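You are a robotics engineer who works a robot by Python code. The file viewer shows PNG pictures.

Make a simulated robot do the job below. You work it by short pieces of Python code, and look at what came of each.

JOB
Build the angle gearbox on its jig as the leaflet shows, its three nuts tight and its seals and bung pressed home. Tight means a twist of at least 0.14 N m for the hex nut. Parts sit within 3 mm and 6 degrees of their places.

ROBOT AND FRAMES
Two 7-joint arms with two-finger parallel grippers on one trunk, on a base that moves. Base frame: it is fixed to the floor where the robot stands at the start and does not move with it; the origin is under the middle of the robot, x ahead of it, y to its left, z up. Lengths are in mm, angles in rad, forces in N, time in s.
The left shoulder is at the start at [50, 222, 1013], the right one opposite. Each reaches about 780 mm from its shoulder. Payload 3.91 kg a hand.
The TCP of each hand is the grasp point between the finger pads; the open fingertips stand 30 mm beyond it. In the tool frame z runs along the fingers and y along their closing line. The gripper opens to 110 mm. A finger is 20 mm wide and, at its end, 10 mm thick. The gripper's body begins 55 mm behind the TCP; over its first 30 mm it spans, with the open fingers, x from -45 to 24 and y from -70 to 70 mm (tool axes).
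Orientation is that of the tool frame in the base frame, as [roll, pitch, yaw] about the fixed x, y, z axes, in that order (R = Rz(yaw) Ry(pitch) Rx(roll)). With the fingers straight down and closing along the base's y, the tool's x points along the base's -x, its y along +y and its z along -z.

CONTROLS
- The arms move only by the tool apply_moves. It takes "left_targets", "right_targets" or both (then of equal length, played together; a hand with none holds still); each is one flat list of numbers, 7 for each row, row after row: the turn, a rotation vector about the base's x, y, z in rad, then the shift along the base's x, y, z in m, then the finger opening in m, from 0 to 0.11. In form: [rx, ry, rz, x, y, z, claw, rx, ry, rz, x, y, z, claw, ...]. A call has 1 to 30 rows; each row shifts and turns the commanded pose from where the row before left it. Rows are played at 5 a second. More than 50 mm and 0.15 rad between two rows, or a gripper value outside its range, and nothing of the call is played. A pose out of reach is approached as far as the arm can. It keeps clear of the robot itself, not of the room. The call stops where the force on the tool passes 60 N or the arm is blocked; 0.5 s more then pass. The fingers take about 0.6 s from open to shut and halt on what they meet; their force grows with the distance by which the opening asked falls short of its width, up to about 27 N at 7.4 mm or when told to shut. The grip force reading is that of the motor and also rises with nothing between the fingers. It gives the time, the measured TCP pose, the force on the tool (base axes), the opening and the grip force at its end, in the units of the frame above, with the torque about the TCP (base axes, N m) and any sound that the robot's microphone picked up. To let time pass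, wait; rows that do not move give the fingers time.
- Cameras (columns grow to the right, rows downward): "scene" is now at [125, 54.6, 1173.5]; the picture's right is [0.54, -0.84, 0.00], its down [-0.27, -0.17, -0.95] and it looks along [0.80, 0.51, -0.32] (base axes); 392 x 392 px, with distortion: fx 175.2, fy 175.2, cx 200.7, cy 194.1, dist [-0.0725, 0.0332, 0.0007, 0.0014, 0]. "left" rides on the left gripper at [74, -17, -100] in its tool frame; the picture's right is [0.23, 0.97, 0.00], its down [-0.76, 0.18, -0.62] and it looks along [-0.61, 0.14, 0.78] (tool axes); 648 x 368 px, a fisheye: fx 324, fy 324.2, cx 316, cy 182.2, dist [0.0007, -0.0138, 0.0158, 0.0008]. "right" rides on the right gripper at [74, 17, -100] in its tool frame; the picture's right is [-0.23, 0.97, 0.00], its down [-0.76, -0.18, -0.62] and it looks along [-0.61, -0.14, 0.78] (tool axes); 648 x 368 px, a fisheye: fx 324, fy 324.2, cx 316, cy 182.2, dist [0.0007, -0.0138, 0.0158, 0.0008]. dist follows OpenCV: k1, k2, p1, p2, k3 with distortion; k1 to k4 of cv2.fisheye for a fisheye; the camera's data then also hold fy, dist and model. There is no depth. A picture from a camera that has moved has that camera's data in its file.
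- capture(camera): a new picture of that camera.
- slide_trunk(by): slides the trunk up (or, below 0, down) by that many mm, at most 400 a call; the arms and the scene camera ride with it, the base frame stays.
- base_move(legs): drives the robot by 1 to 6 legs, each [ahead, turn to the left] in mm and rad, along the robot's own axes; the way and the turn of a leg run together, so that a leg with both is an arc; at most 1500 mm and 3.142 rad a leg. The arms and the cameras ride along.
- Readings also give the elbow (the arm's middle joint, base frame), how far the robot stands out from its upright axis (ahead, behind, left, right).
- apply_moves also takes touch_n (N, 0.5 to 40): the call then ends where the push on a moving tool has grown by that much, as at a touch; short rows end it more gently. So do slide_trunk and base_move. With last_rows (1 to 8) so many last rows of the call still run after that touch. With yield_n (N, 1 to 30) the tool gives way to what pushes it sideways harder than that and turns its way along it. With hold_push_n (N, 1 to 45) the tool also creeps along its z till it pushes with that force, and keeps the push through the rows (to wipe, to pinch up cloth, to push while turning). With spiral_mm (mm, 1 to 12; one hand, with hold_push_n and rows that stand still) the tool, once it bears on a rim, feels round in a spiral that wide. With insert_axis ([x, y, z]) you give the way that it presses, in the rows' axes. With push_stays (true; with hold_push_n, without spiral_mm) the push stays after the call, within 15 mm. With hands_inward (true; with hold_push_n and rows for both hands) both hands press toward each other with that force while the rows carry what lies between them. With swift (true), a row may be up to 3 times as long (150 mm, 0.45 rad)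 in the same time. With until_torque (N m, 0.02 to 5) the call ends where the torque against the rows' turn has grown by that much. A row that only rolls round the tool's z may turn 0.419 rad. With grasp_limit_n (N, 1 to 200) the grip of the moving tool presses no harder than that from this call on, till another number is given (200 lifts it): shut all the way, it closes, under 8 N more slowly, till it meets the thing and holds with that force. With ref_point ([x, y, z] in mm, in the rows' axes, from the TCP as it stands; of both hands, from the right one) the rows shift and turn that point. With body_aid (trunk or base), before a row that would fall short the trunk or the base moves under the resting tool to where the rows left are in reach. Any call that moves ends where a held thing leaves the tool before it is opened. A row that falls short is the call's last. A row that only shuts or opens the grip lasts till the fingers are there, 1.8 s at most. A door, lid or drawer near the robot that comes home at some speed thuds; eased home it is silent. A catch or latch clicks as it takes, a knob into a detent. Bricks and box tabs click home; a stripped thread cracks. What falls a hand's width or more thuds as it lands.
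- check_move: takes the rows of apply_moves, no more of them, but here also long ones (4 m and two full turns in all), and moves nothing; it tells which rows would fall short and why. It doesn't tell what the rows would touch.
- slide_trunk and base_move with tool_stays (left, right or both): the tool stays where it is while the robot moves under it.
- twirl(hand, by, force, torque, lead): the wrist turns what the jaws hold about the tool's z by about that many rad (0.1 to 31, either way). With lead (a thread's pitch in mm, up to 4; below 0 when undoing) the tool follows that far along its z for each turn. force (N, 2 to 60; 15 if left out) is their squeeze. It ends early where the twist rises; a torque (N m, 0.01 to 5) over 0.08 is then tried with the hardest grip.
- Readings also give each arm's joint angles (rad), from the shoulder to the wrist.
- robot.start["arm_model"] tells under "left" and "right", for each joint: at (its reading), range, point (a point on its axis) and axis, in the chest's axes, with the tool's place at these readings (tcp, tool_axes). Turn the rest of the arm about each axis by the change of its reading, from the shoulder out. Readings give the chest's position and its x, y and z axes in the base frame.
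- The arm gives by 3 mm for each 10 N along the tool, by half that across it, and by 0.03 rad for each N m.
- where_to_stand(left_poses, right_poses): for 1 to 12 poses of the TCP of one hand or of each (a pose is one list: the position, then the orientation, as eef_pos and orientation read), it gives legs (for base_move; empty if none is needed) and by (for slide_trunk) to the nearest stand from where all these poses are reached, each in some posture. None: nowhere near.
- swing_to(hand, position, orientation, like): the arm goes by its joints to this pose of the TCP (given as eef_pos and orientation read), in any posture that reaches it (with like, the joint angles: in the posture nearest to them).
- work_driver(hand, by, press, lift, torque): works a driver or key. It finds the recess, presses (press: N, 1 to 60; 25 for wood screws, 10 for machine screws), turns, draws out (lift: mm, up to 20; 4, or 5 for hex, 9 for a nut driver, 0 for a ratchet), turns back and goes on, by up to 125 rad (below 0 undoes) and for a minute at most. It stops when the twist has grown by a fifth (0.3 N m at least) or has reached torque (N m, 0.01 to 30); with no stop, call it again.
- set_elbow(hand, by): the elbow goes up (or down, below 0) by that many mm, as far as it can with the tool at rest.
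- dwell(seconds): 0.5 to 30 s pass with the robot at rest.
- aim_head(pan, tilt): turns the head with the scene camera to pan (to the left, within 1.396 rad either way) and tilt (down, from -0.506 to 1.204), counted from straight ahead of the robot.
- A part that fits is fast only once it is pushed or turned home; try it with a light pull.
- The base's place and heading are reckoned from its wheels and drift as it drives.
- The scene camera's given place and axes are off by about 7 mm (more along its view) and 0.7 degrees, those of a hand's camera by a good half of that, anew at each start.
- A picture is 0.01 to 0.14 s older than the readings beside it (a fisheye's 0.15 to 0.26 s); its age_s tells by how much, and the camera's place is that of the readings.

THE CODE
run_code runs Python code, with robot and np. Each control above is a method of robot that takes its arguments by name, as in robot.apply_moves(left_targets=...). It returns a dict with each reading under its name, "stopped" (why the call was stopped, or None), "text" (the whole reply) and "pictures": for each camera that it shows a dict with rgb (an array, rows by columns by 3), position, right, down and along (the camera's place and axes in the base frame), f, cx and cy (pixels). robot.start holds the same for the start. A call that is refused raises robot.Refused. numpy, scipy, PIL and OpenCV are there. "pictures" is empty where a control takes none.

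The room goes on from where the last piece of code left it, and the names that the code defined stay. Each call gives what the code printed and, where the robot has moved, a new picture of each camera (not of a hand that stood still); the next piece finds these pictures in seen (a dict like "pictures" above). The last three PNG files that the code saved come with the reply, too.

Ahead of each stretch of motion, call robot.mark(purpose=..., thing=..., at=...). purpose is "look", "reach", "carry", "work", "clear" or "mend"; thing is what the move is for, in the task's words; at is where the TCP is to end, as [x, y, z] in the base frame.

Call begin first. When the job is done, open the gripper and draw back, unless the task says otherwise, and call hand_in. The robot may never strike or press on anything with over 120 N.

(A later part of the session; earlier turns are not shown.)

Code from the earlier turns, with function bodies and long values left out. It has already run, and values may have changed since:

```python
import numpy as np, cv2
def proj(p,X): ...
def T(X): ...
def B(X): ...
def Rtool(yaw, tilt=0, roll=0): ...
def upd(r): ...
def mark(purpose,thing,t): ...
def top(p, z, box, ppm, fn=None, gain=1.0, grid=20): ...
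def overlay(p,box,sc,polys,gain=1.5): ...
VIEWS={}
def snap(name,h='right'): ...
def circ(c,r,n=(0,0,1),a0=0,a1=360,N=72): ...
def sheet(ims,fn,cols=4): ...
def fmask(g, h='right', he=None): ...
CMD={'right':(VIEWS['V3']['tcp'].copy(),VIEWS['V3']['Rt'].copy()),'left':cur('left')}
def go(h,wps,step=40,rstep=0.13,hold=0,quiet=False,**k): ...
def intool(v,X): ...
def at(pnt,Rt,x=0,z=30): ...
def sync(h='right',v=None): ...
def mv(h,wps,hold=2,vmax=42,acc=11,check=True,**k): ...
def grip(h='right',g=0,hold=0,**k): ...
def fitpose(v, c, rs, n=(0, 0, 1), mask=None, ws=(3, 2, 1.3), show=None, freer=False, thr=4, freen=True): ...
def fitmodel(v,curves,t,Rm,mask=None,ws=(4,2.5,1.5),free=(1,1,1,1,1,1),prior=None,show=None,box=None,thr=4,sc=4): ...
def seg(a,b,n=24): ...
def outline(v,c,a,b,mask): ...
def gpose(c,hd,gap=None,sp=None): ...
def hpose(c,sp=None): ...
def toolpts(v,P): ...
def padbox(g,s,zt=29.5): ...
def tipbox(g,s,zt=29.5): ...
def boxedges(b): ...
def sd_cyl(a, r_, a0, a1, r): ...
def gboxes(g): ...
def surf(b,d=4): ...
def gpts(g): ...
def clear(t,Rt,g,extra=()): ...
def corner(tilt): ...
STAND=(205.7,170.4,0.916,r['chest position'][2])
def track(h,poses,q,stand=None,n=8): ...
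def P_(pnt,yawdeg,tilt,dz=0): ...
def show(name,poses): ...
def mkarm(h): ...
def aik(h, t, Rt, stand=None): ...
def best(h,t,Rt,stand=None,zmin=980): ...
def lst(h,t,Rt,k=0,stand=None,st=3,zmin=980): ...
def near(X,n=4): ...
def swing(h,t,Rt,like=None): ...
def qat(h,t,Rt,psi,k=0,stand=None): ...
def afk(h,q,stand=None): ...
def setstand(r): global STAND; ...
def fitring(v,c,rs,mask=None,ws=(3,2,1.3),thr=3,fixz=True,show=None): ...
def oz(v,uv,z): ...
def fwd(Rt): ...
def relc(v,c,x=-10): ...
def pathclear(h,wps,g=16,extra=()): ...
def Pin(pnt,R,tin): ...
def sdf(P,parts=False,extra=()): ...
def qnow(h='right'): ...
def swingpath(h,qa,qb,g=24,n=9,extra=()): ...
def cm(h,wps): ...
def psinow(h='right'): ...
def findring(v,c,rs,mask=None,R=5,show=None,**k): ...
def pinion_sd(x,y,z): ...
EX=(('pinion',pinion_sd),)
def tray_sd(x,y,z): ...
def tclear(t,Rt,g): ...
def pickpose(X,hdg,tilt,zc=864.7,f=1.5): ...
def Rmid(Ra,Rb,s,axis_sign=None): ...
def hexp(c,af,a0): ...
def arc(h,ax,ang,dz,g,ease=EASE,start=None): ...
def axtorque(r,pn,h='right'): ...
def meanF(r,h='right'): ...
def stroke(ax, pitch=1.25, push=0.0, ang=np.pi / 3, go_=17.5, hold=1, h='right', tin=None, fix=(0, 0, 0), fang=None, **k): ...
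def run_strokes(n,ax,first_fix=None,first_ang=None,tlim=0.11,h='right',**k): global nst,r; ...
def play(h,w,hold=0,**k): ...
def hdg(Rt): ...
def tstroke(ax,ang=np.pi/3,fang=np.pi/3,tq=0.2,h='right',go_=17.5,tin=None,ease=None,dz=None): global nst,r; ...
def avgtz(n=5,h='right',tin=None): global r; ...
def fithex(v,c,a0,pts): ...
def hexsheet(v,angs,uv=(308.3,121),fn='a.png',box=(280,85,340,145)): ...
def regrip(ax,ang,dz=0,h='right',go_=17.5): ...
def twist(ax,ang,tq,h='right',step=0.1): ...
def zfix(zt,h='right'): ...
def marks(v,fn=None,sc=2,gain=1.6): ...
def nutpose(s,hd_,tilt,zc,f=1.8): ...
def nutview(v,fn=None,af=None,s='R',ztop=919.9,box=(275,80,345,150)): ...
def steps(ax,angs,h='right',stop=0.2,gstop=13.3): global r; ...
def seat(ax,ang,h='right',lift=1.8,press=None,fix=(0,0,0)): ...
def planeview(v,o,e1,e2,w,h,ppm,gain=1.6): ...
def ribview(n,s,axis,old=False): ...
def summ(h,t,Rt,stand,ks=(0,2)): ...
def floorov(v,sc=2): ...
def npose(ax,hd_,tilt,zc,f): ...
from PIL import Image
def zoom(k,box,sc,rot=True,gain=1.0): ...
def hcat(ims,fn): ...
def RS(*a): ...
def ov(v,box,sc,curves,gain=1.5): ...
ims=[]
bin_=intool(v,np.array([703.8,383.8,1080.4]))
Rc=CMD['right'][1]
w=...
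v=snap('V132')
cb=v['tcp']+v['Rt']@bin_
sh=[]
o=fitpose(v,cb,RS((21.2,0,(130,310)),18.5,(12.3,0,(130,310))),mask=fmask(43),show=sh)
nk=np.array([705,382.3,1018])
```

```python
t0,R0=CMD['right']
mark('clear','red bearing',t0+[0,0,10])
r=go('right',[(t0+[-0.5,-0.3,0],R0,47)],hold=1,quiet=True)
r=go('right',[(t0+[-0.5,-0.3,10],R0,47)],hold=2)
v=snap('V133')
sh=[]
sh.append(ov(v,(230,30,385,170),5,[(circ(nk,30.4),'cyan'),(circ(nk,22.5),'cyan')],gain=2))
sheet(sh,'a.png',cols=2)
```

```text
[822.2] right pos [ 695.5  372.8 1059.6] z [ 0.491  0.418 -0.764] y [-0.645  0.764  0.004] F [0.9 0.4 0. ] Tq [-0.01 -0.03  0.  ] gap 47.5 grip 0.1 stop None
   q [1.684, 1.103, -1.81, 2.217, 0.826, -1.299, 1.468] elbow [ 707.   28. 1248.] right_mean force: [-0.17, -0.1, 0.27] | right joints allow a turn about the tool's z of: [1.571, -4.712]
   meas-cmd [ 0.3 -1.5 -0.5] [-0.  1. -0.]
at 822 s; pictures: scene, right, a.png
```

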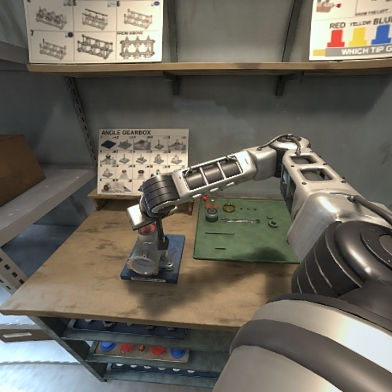

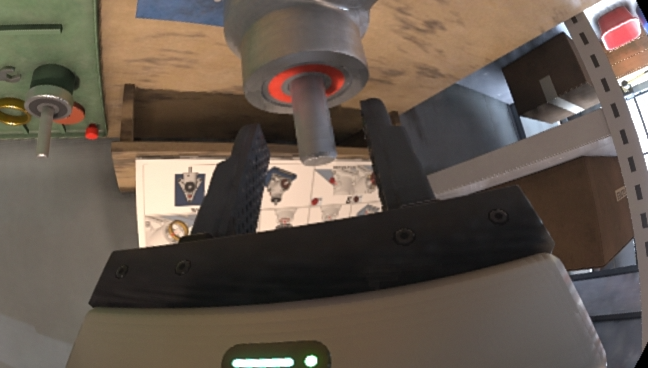

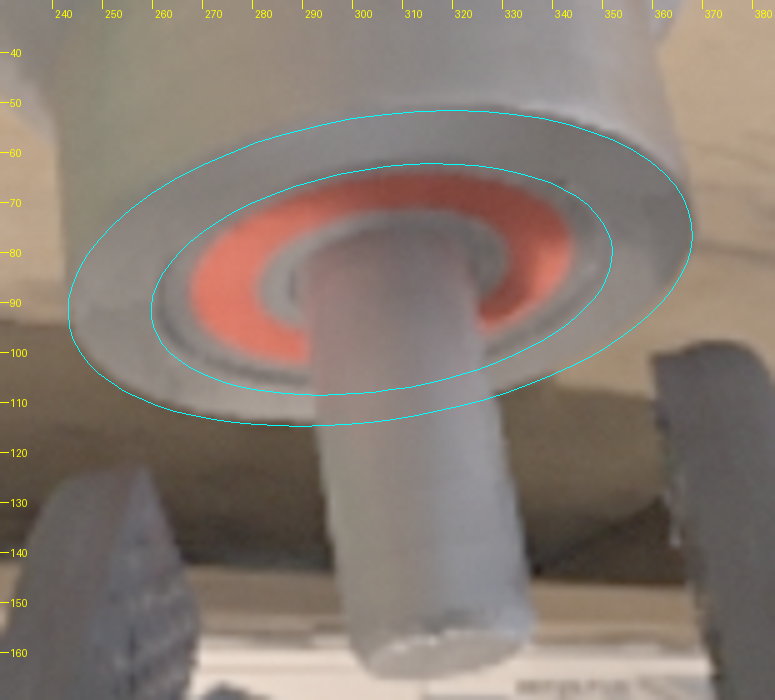

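```python
nk=findring(v,nk,RS((30.4,0,(130,310))),R=3); 
o=fitpose(v,[nk[0],nk[1],1017],RS((18.5,0,(90,350)),(12.3,0,(130,310))),freen=False); print(o)
for z in (1016,1017,1018): print(fitring(v,[nk[0],nk[1],z],RS((18.5,0,(90,350)),(12.3,0,(130,310)))))
setstand(r)
BK=np.array([814.5,-147.,872.3])
for yaw in (-45,-25,0,20):
    for tl in (0.3,0.5,0.7):
        t,R=P_(np.r_[BK[:2],867],yaw,tl)
        print(' pick',yaw,tl,summ('right',t,R,STAND), tclear(t,R,80))
ims=[top(VIEWS[k],872,(755,875,-205,-85),5,gain=2) for k in ('V118','V57','V68','V2')]
sheet(ims,'a.png',cols=2)
```

```text
ring [ 703.89  381.9  1018.  ] dr [-0.16] [35] res 0.21
  pose [ 703.8   381.79 1016.92] [0. 0. 1.] [89, 90] res 0.12
(array([ 703.805,  381.787, 1016.92 ]), array([0., 0., 1.]))
  ring [ 705.24  382.74 1016.  ] dr [0.22 0.2 ] [48, 48] res 0.14
[ 705.237  382.737 1016.   ]
  ring [ 703.73  381.76 1017.  ] dr [-0.01  0.04] [48, 48] res 0.14
[ 703.725  381.761 1017.   ]
  ring [ 702.21  380.79 1018.  ] dr [-0.25 -0.1 ] [48, 48] res 0.15
[ 702.211  380.786 1018.   ]
 pick -45 0.3 b0 psi-0.1..2.8 m0.47 q4=1.6 | b2 psi-0.1..2.3 m0.62 q4=1.6 (47.6, 'f3')
 pick -45 0.5 b0 psi0.0..2.6 m0.52 q4=1.8 | b2 psi0.0..2.0 m0.63 q4=1.8 (49.7, 'f3')
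 pick -45 0.7 b0 psi0.1..2.5 m0.60 q4=1.9 | b2 psi0.1..1.9 m0.66 q4=1.9 (50.4, 'f1')
 pick -25 0.3 b0 psi-0.2..2.8 m0.50 q4=1.6 | b2 psi-0.2..2.2 m0.60 q4=1.6 (50.2, 'f1')
 pick -25 0.5 b0 psi-0.2..2.6 m0.60 q4=1.8 | b2 psi-0.2..1.9 m0.59 q4=1.8 (51.2, 'f1')
 pick -25 0.7 b0 psi-0.2..2.5 m0.63 q4=1.9 | b2 psi-0.2..1.7 m0.58 q4=1.9 (52.8, 'f1')
 pick 0 0.3 b0 psi-0.2..2.8 m0.52 q4=1.6 | b2 psi-0.2..2.1 m0.58 q4=1.6 (64.5, 'f1')
 pick 0 0.5 b0 psi-0.2..2.6 m0.64 q4=1.7 | b2 psi-0.2..1.7 m0.55 q4=1.7 (66.1, 'f1')
 pick 0 0.7 b0 psi-0.2..2.5 m0.65 q4=1.8 | b2 psi-0.2..1.5 m0.44 q4=1.8 (68.3, 'f1')
 pick 20 0.3 b0 psi-0.2..2.9 m0.52 q4=1.5 | b2 psi-0.2..2.2 m0.58 q4=1.5 (80.3, 'f1')
 pick 20 0.5 b0 psi-0.2..2.7 m0.61 q4=1.6 | b2 psi-0.2..1.7 m0.61 q4=1.6 (81.8, 'f1')
 pick 20 0.7 b0 psi1.7..2.6 m0.69 q4=1.6 | b2 psi-0.2..1.4 m0.34 q4=1.6 (84.1, 'f1')
at 822 s; pictures: a.png
```

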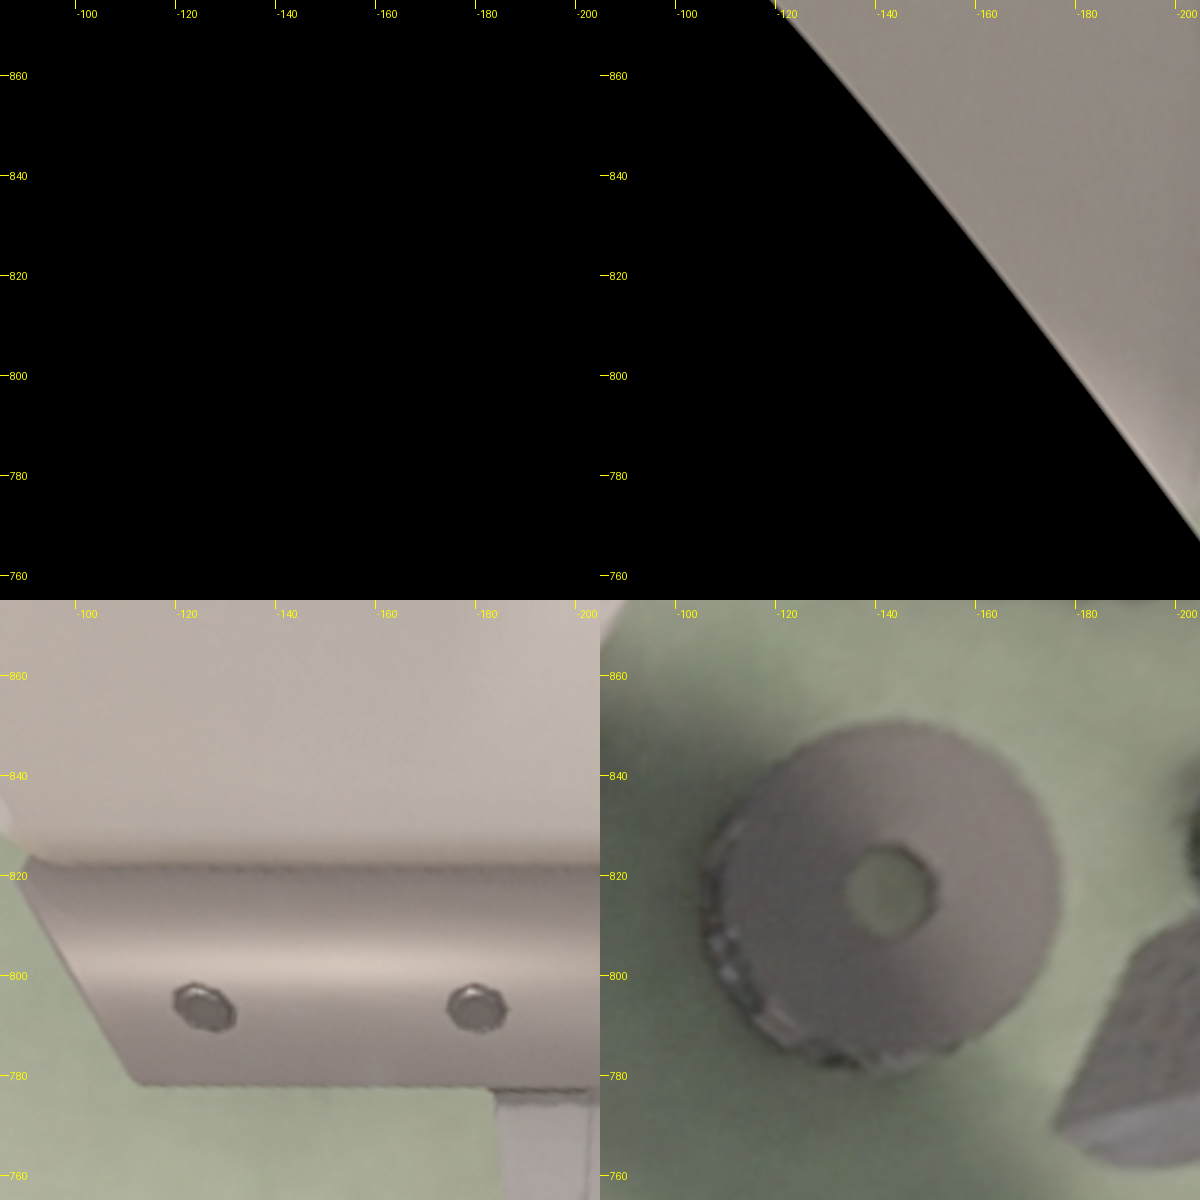

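```python
sync('right',v); t0,R0=CMD['right']
Ra=Rtool(np.radians(30),0.66); Rb=Rtool(np.radians(5),0.55); Rc=Rtool(np.radians(-15),0.45)
w=[(t0-fwd(R0)*np.r_[1,1,0][:len(fwd(R0))]*40+[0,0,12] if len(fwd(R0))==3 else t0-np.r_[fwd(R0),0]*40+[0,0,12],R0,50),
   (at([690,270,1040],Ra),Ra,60),(at([770,20,975],Rb),Rb,82),(P_([BK[0]-6,BK[1]+2,895],-15,0.45)[0],Rc,84)]
pathclear('right',w,60,EX); print(cm('right',w))
mark('reach','black seal',w[-1][0])
r=mv('right',w,hold=3)
v=snap('V134')
```

```text
clear [(14.1, 'neck', 'f2'), (29.7, 'shaft', 'f1'), (71.1, 'neck', 'f1'), (35.0, 'bench', 'f1')]
(17, 'right hand would fall short: row 5, 6, 7, 8, 9, 10 (row 5: joint 4 at its end (1 is at the shoulder); short by 15.0 mm and 0.035 rad; another posture ')
17 rows: right hand would fall short: row 5, 6, 7, 8, 9, 10 (row 5: joint 4 at its end (1 is at the shoulder); short by 15.0 mm and 0.035 rad; another posture of the arm reaches the last pose; with body_aid the robot looks for a place from which the rows are in reach)
Traceback (most recent call last):
  File "code232", line 8, in <module>
    r=mv('right',w,hold=3)
  File "code46", line 24, in mv
    if check and not chk(h,wps): raise RuntimeError('out of reach')
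                                 ^^^^^^^^^^^^^^^^^^^^^^^^^^^^^^^^^^
RuntimeError: out of reach
at 822 s; pictures: scene
```

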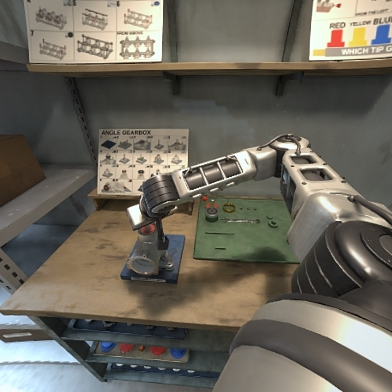

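```python
Ra=Rtool(np.radians(28),0.6); Rb=Rtool(np.radians(5),0.5)
w=[(w[0][0]+[8,3,0],R0,50),
   (at([745,290,1035],Ra),Ra,60),(at([825,70,980],Rb),Rb,80),(P_([BK[0]-6,BK[1]+2,895],-15,0.45)[0],Rc,84)]
pathclear('right',w,60,EX); print(cm('right',w))
mark('reach','black seal',w[-1][0])
r=mv('right',w,hold=3)
v=snap('V134')
```

```text
clear [(14.1, 'neck', 'f2'), (8.3, 'shaft', 'f1'), (52.6, 'neck', 'f1'), (35.0, 'bench', 'f1')]
ok
[826.5] right pos [ 804.8 -141.6  925.8] z [ 0.424 -0.11  -0.899] y [0.257 0.966 0.003] F [-0.4  0.5  0. ] Tq [ 0.03 -0.02  0.  ] gap 84.4 grip 0.0 stop None
   q [1.602, 2.297, -2.033, 1.824, 1.037, -0.841, 0.946] elbow [ 479. -220. 1218.] right_mean force: [0.05, 0.09, -0.19] | right joints allow a turn about the tool's z of: [2.443, -6.283]
   meas-cmd [-0.   2.4 -0.1] [ 2. -4.  2.]
at 827 s; pictures: scene, right
```

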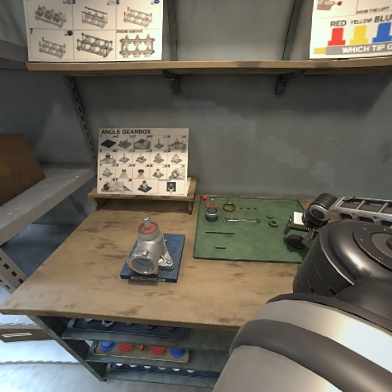

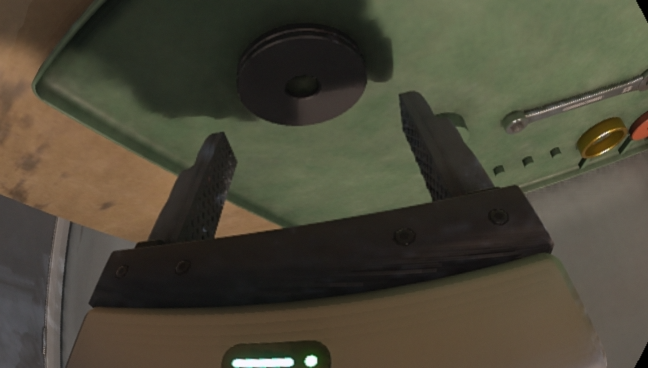

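```python
sh=[]
c=findring(v,oz(v,(302,85),872.3),RS(33.5,9),R=3,show=sh); print(c)
sh.append(ov(v,(230,10,375,135),6,[(circ(c,34),'red'),(circ(c-[0,0,8.3],34),'cyan'),(circ(c,9),'red'),(circ(c-[0,0,8.3],9),'cyan')],gain=3))
sheet(sh,'a.png',cols=2)
hcat([zoom(v,(230,10,375,135),8,gain=3)],'b.png')
```

```text
ring [ 816.01 -146.5   872.3 ] dr [0.13 0.36] [36, 15] res 0.19
[ 816.011 -146.498  872.3  ]
at 827 s; pictures: a.png, b.png
```

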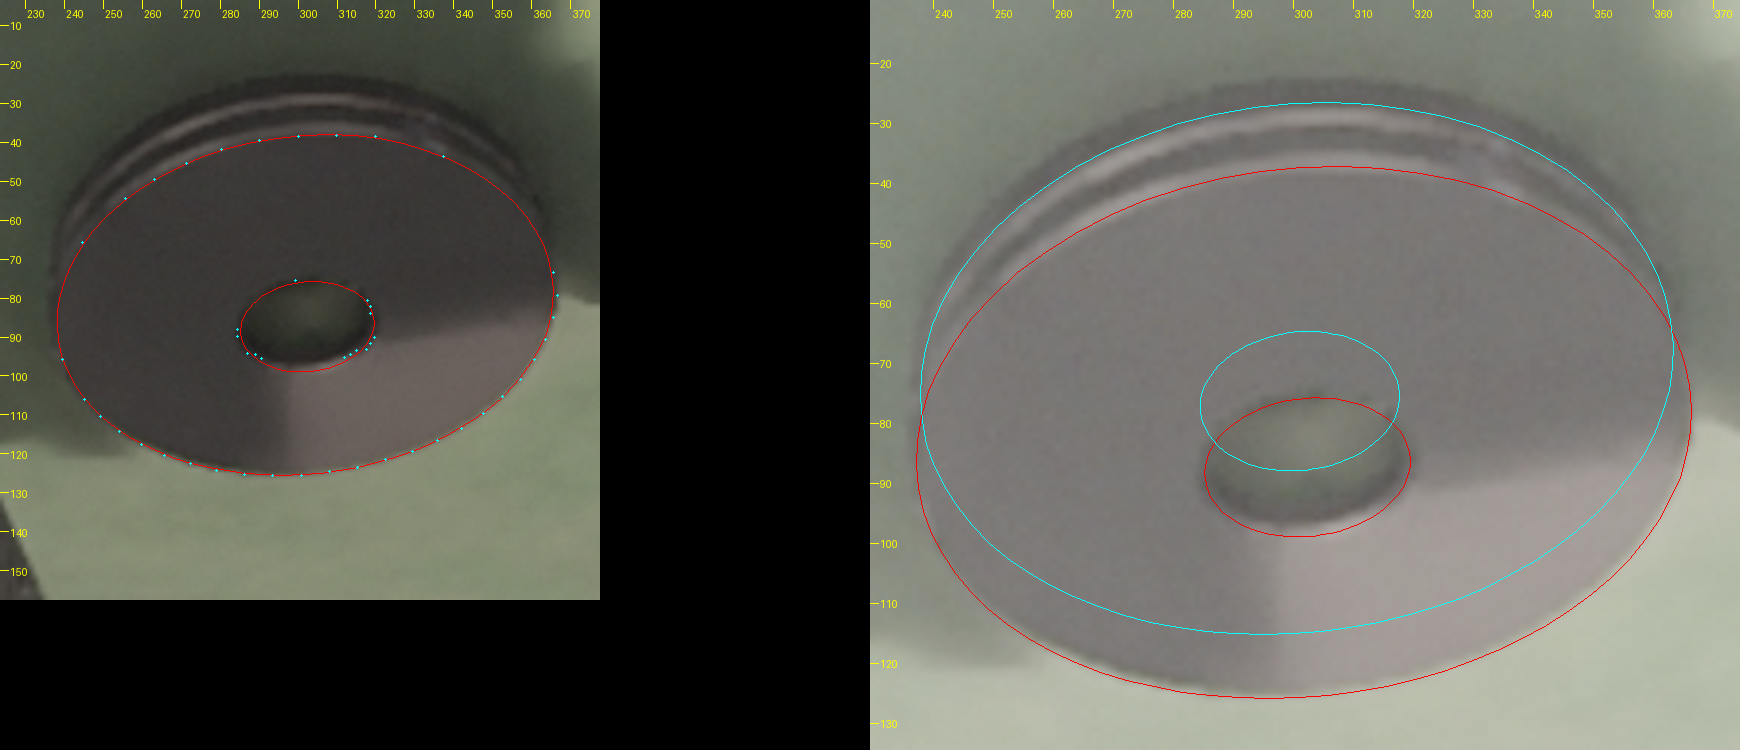

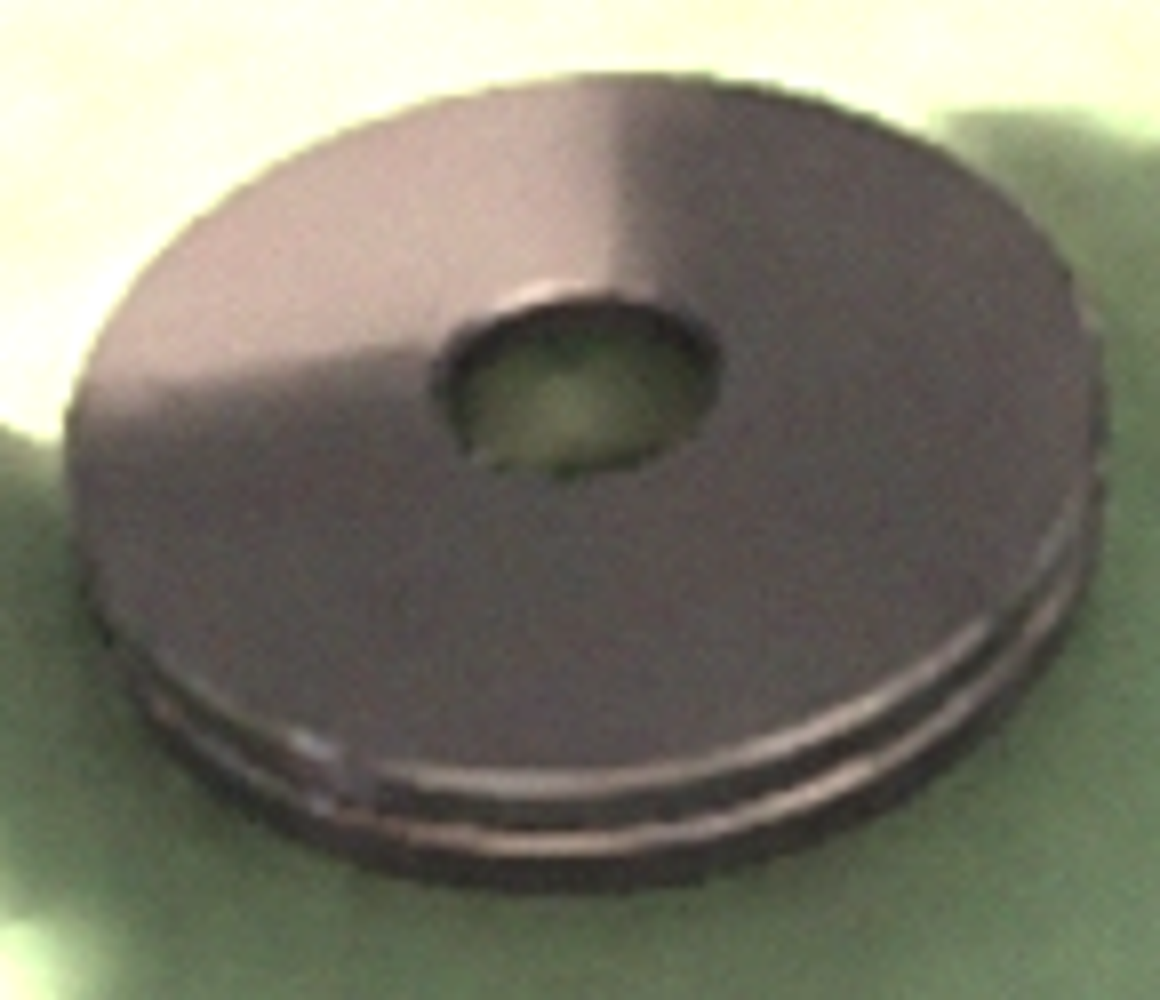

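```python
c=fitring(v,oz(v,(302,87),873.5),RS(33.3,9))
sync('right',v)
t,R=P_([c[0]+0.3,c[1]-0.1,866.0],-15,0.45)
mark('reach','black seal',t)
r=mv('right',[(t+[-1,0,10],R,80),(t,R,78)],hold=1)
r=grip('right',0,hold=2)
v=snap('V135'); print(v['tcp']-t)
sh=[]
c1=findring(v,c,RS(33.3,9),mask=fmask(68),R=3,show=sh); print(relc(v,c1,x=10))
sheet(sh,'a.png',cols=1)
```

```text
ring [ 813.9 -145.7  873.5] dr [ 0.55 -0.16] [29, 31] res 0.24
[828.0] right pos [ 810.1 -145.3  897.5] z [ 0.418 -0.117 -0.901] y [ 0.263  0.965 -0.003] F [ 0.6 -0.4 -0.1] Tq [ 0.02 -0.01  0.  ] gap 78.4 grip 0.0 stop None
   q [1.641, 2.248, -2.14, 1.752, 0.991, -0.777, 0.99] elbow [ 497. -218. 1210.] right joints allow a turn about the tool's z of: [2.443, -6.283]
   meas-cmd [-0.4 -0.5  0.6] [-3.  2. -4.]
[828.9] right pos [ 809.9 -145.2  897.5] z [ 0.419 -0.117 -0.9  ] y [ 0.264  0.964 -0.002] F [-0.4  0.6 -0.3] Tq [-0.01  0.01  0.01] gap 66.0 grip 26.6 stop None
   q [1.641, 2.248, -2.14, 1.752, 0.991, -0.777, 0.99] elbow [ 497. -218. 1210.] right_mean force: [0.02, -0.06, 0.16] | right joints allow a turn about the tool's z of: [2.443, -6.283]
   meas-cmd [-0.6 -0.4  0.6] [-2.  1. -6.]
[-0.813 -0.717  0.494]
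  ring [ 814.96 -147.56  873.5 ] dr [0.11 0.35] [29, 19] res 0.14
corner [ 813.36 -146.65  866.5 ] fwd 1.78 lat -0.49 dz 7.00
[ 1.593 -0.913  7.005]
at 829 s; pictures: scene, right, a.png
```

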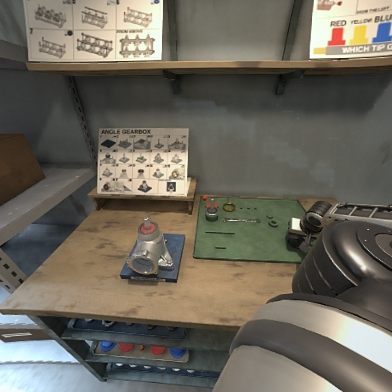

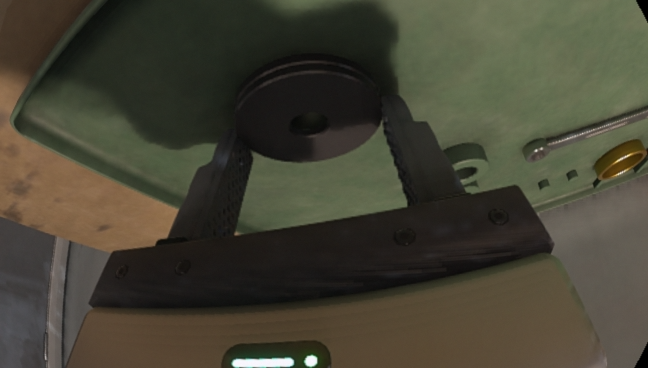

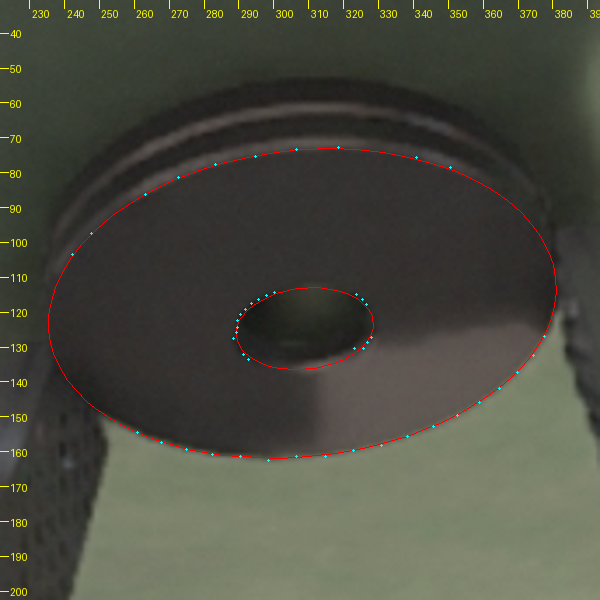

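```python
kin=intool(v,c1); kin[1]=-0.2; print(kin)
sync('right',v); t0,R0=CMD['right']
Ra=Rtool(np.radians(3),0.45); Rb=Rtool(np.radians(25),0.45); Rc=Rtool(np.radians(38),0.45)
w=[(t0+[0,2,25],R0,0),(Pin([830,50,975],Ra,kin),Ra,0),(Pin([775,275,1075],Rb,kin),Rb,0),(Pin([715,368,1090],Rc,kin),Rc,0),(Pin([704.2,382.1,1080],Rc,kin),Rc,0)]
pathclear('right',w,66,EX); print(cm('right',w))
mark('carry','black seal',w[-1][0])
r=mv('right',w,hold=3)
v=snap('V136')
```

```text
[ 5.352 -0.2   23.969]
clear [(8.6, 'bench', 'f1'), (38.3, 'bench', 'f1'), (73.9, 'neck', 'f1'), (21.9, 'shaft', 'f1'), (26.8, 'shaft', 'f1')]
ok
[833.2] right pos [ 700.   376.6 1102.9] z [ 0.345  0.267 -0.9  ] y [-0.614  0.789 -0.001] F [-1.2 -0.8  0. ] Tq [ 0.    0.01 -0.01] gap 66.0 grip 26.8 stop None
   q [1.758, 1.035, -1.667, 2.028, 1.257, -1.442, 1.255] elbow [ 707.   47. 1266.] right_mean force: [0.0, -0.1, -0.16] | right joints allow a turn about the tool's z of: [1.745, -4.189]
   meas-cmd [ 0.3 -2.2 -1. ] [-1. -2. -2.]
at 833 s; pictures: scene, right
```

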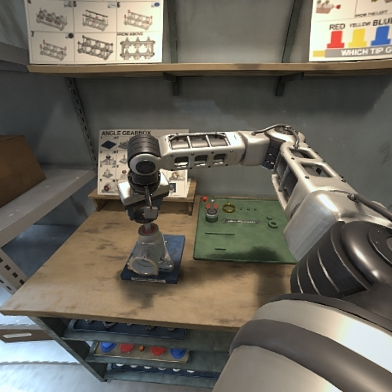

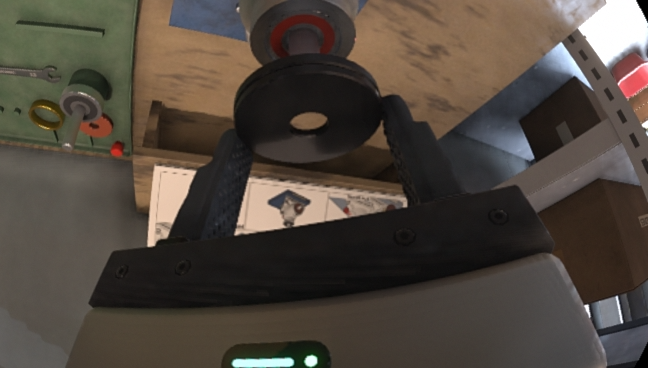

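```python
sh=[]
cb=v['tcp']+v['Rt']@kin
o=fitpose(v,cb,RS(33.4,(9.2,0)),mask=fmask(68),show=sh,thr=2.5); print(cb,o)
nk=findring(v,[704,382,1017],RS((18.5,0,(90,350)),(30.4,1,(110,330)),(12.3,0,(130,310))),R=3,show=sh); print(nk)
sheet(sh,'a.png',cols=2)
hcat([zoom(v,(225,0,395,170),6,gain=3)],'b.png')
```

```text
pose [ 704.13  379.69 1079.16] [-0.004 -0.007  1.   ] [49, 59] res 0.29
[ 704.223  380.354 1078.807] (array([ 704.128,  379.685, 1079.157]), array([-0.004, -0.007,  1.   ]))
  ring [ 703.69  381.57 1017.  ] dr [-0.03 -0.25  0.1 ] [46, 34, 48] res 0.17
[ 703.692  381.573 1017.   ]
at 833 s; pictures: a.png, b.png
```

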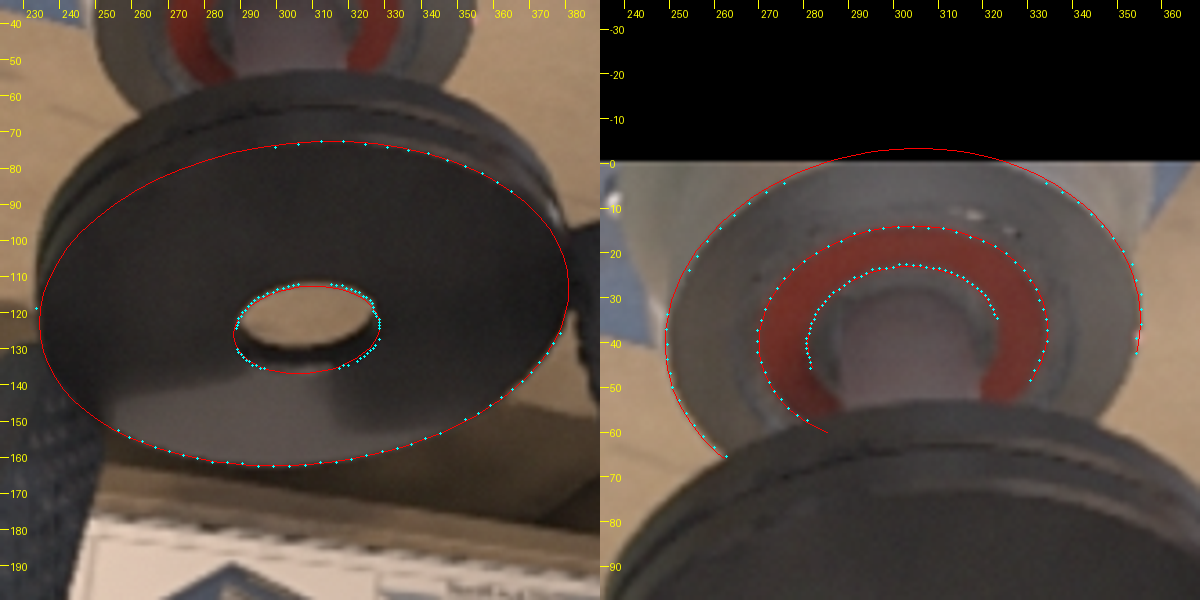

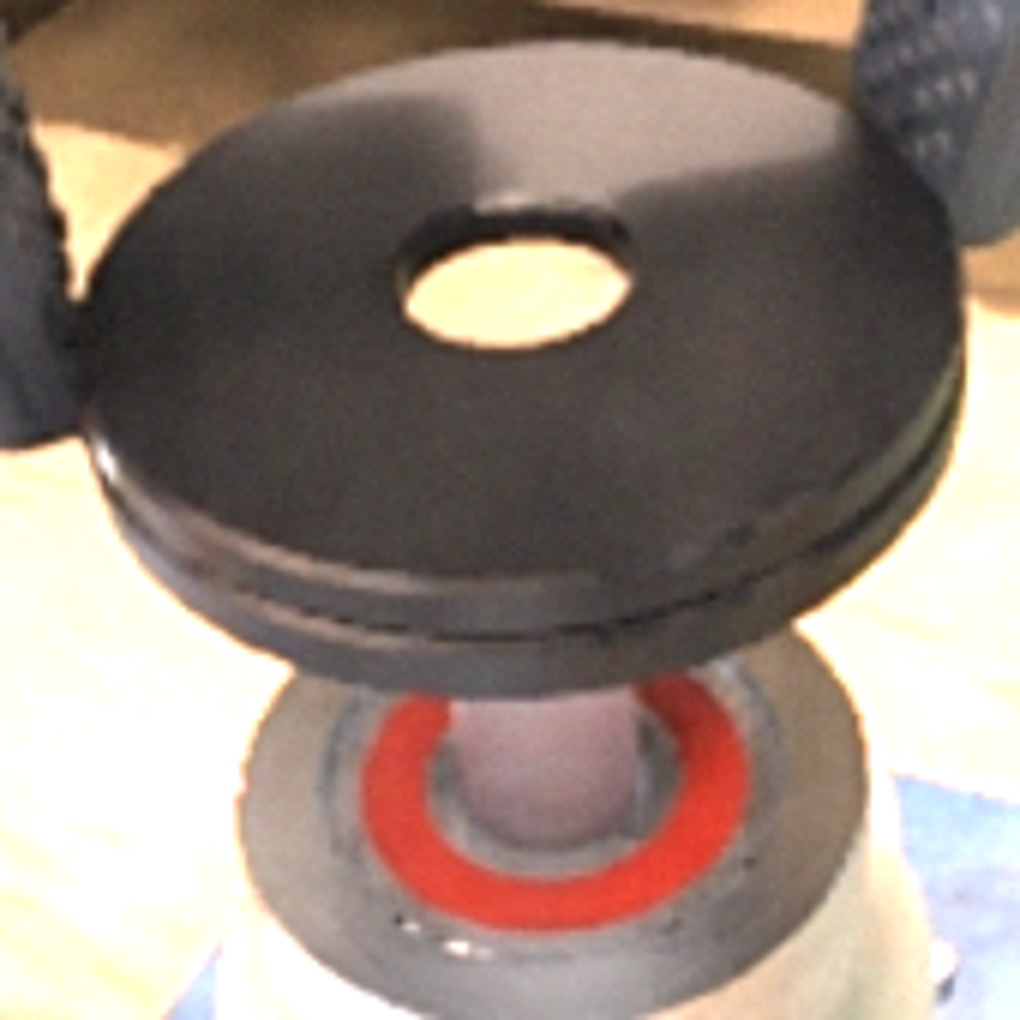

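```python
kin=intool(v,np.array([704.15,379.9,1079.05])); print(kin)
sync('right',v); Rc=CMD['right'][1]
A0=np.array([703.7,381.6])
w=[(Pin([*A0,1064],Rc,kin),Rc,0),(Pin([*A0,1052],Rc,kin),Rc,0),(Pin([*A0,1032],Rc,kin),Rc,0),(Pin([*A0,1020],Rc,kin),Rc,0)]
mark('carry','black seal',w[-1][0])
r=go('right',w,step=4,hold=2,touch_n=6)
r=robot.dwell(seconds=0.5); upd(r); print(r['text'][-300:])
v=snap('V137'); cb=v['tcp']+v['Rt']@kin; print(cb)
hcat([zoom(v,(215,0,405,200),6,gain=2.5)],'b.png')
```

```text
[ 5.549 -0.513 23.604]
[836.8] right pos [ 701.4  378.9 1046.5] z [ 0.348  0.266 -0.899] y [-0.614  0.789 -0.004] F [ 4.1 -1.1  3.7] Tq [-0.03  0.04  0.02] gap 66.0 grip 26.9 stop None
   q [1.632, 1.025, -1.714, 2.023, 1.119, -1.344, 1.311] elbow [ 711.   52. 1246.] right_mean force: [2.04, -0.62, 3.34] | right joints allow a turn about the tool's z of: [1.745, -4.363] | heard: snap
   meas-cmd [2.2 0.1 2.8] [-1. -2. -0.]
6.5, 1246.5]
trunk travel left (down, up): [-477.0, 6.0]
robot x, y, heading: [130.0, 229.5, 1.273]
stands out: [505.0, 293.0, 463.0, 531.0]
chest position: [132.3, 228.8, 1237.6]
chest axes: [[0.2894, 0.9572, 0.0003], [-0.9572, 0.2894, 0.0002], [0.0001, -0.0004, 1.0]]
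head pan, tilt: [-0.852, 0.55]
[ 705.512  382.462 1022.171]
at 837 s; pictures: scene, right, b.png
```

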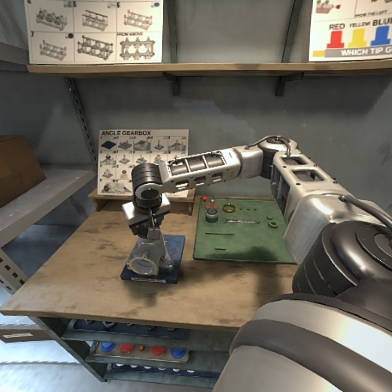

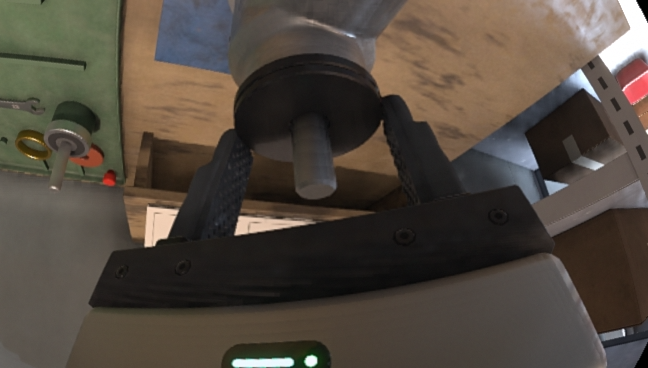

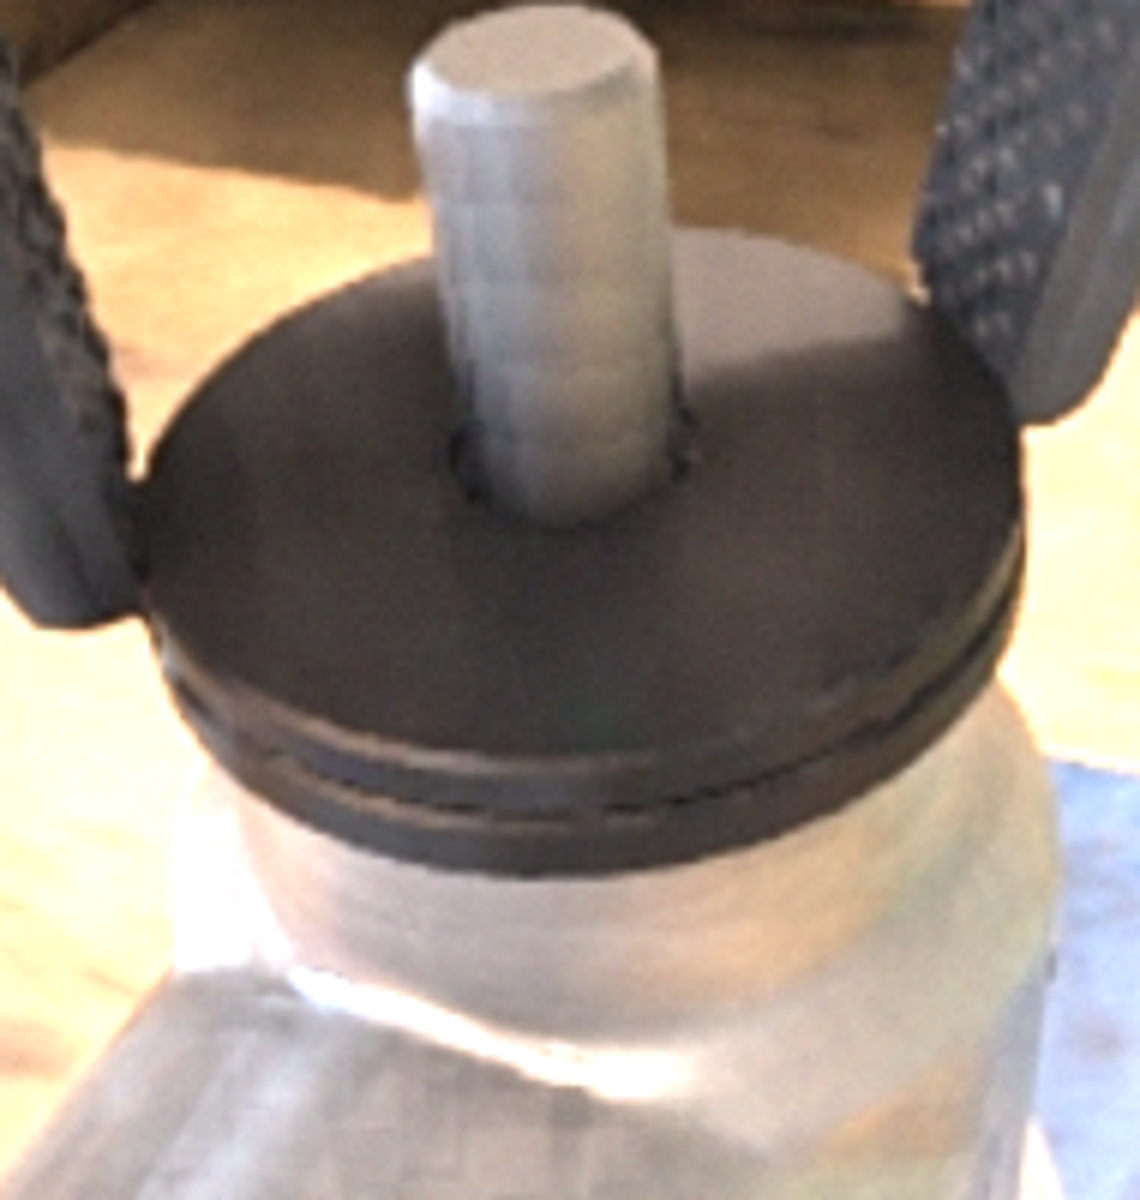

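```python
t0,R0=CMD['right']
mark('work','black seal',t0+[0,0,-3])
r=go('right',[(t0+[0.5,0,-3],R0,0)],hold=3)
r=go('right',[(t0+[0.8,0,3.0],R0,0)],hold=3)
v=snap('V138'); print(v['tcp']+v['Rt']@kin)
```

```text
[838.2] right pos [ 701.4  378.8 1046.5] z [ 0.35   0.27  -0.897] y [-0.615  0.788 -0.003] F [ 0.3 -1.5  8.9] Tq [-0.04 -0.05 -0.02] gap 66.0 grip 26.7 stop None
   q [1.63, 1.028, -1.714, 2.025, 1.114, -1.34, 1.311] elbow [ 709.   50. 1242.] right_mean force: [1.77, -1.54, 8.26] | right joints allow a turn about the tool's z of: [1.745, -4.363]
   meas-cmd [1.7 0.  5.8] [ 2. -5.  1.]
[839.1] right pos [ 701.5  378.9 1046.5] z [ 0.344  0.267 -0.9  ] y [-0.615  0.788 -0.001] F [-1.2 -1.1 -3.9] Tq [-0.01  0.    0.04] gap 66.0 grip 27.0 stop None
   q [1.649, 1.03, -1.705, 2.025, 1.143, -1.358, 1.299] elbow [ 709.   49. 1243.] right_mean force: [-0.09, 0.34, -4.01] | right joints allow a turn about the tool's z of: [1.745, -4.363]
   meas-cmd [ 1.6  0.2 -0.2] [-1.  1.  1.]
[ 705.492  382.158 1022.521]
at 839 s; pictures: scene
```

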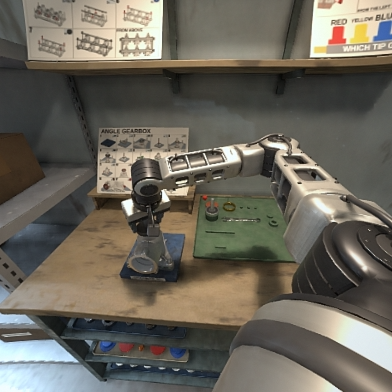

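```python
PN=np.array([950.,187.,930.])
def around(k,X,half,sc,gain=1.6,rot=True):
    v=VIEWS[k]; uv=proj(v,B(np.array(X,float)))[0]
    d=np.linalg.norm(T(np.array(v['position']))-X); h=int(half*324/d)
    im=Image.fromarray(np.clip(v['rgb'].astype(float)*gain,0,255).astype(np.uint8)).crop((int(uv[0]-h),int(uv[1]-h),int(uv[0]+h),int(uv[1]+h))).resize((sc,sc),Image.BICUBIC)
    if rot: im=im.rotate(180)
    from PIL import ImageDraw
    ImageDraw.Draw(im).text((3,3),k,fill='yellow'); return im
def visible(X,maxd=400,m=15):
    o=[]
    for k,v in VIEWS.items():
        p=T(np.array(v['position'])); a=T(np.array(v['along'])); d=np.linalg.norm(X-p)
        if d<maxd and (X-p)@a/d>0.5:
            uv=proj(v,B(np.array(X,float)))[0]
            if m<uv[0]<648-m and m<uv[1]<245-(uv[0]-90)*0.13: o.append((round(d),k))
    return sorted(o)
vs=visible(PN,420); print(vs)
sheet([around(k,PN,70,400) for d,k in vs[:16]],'a.png',cols=4)
```

```text
[(226, 'V38'), (242, 'V1'), (308, 'V47'), (372, 'V2'), (377, 'V56'), (382, 'V91'), (384, 'V20'), (384, 'V21'), (384, 'V89'), (384, 'V90'), (385, 'V88'), (386, 'V87'), (394, 'V93'), (396, 'V95'), (412, 'V132'), (416, 'V133'), (416, 'V16'), (417, 'V137'), (417, 'V138')]
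at 839 s; pictures: a.png
```

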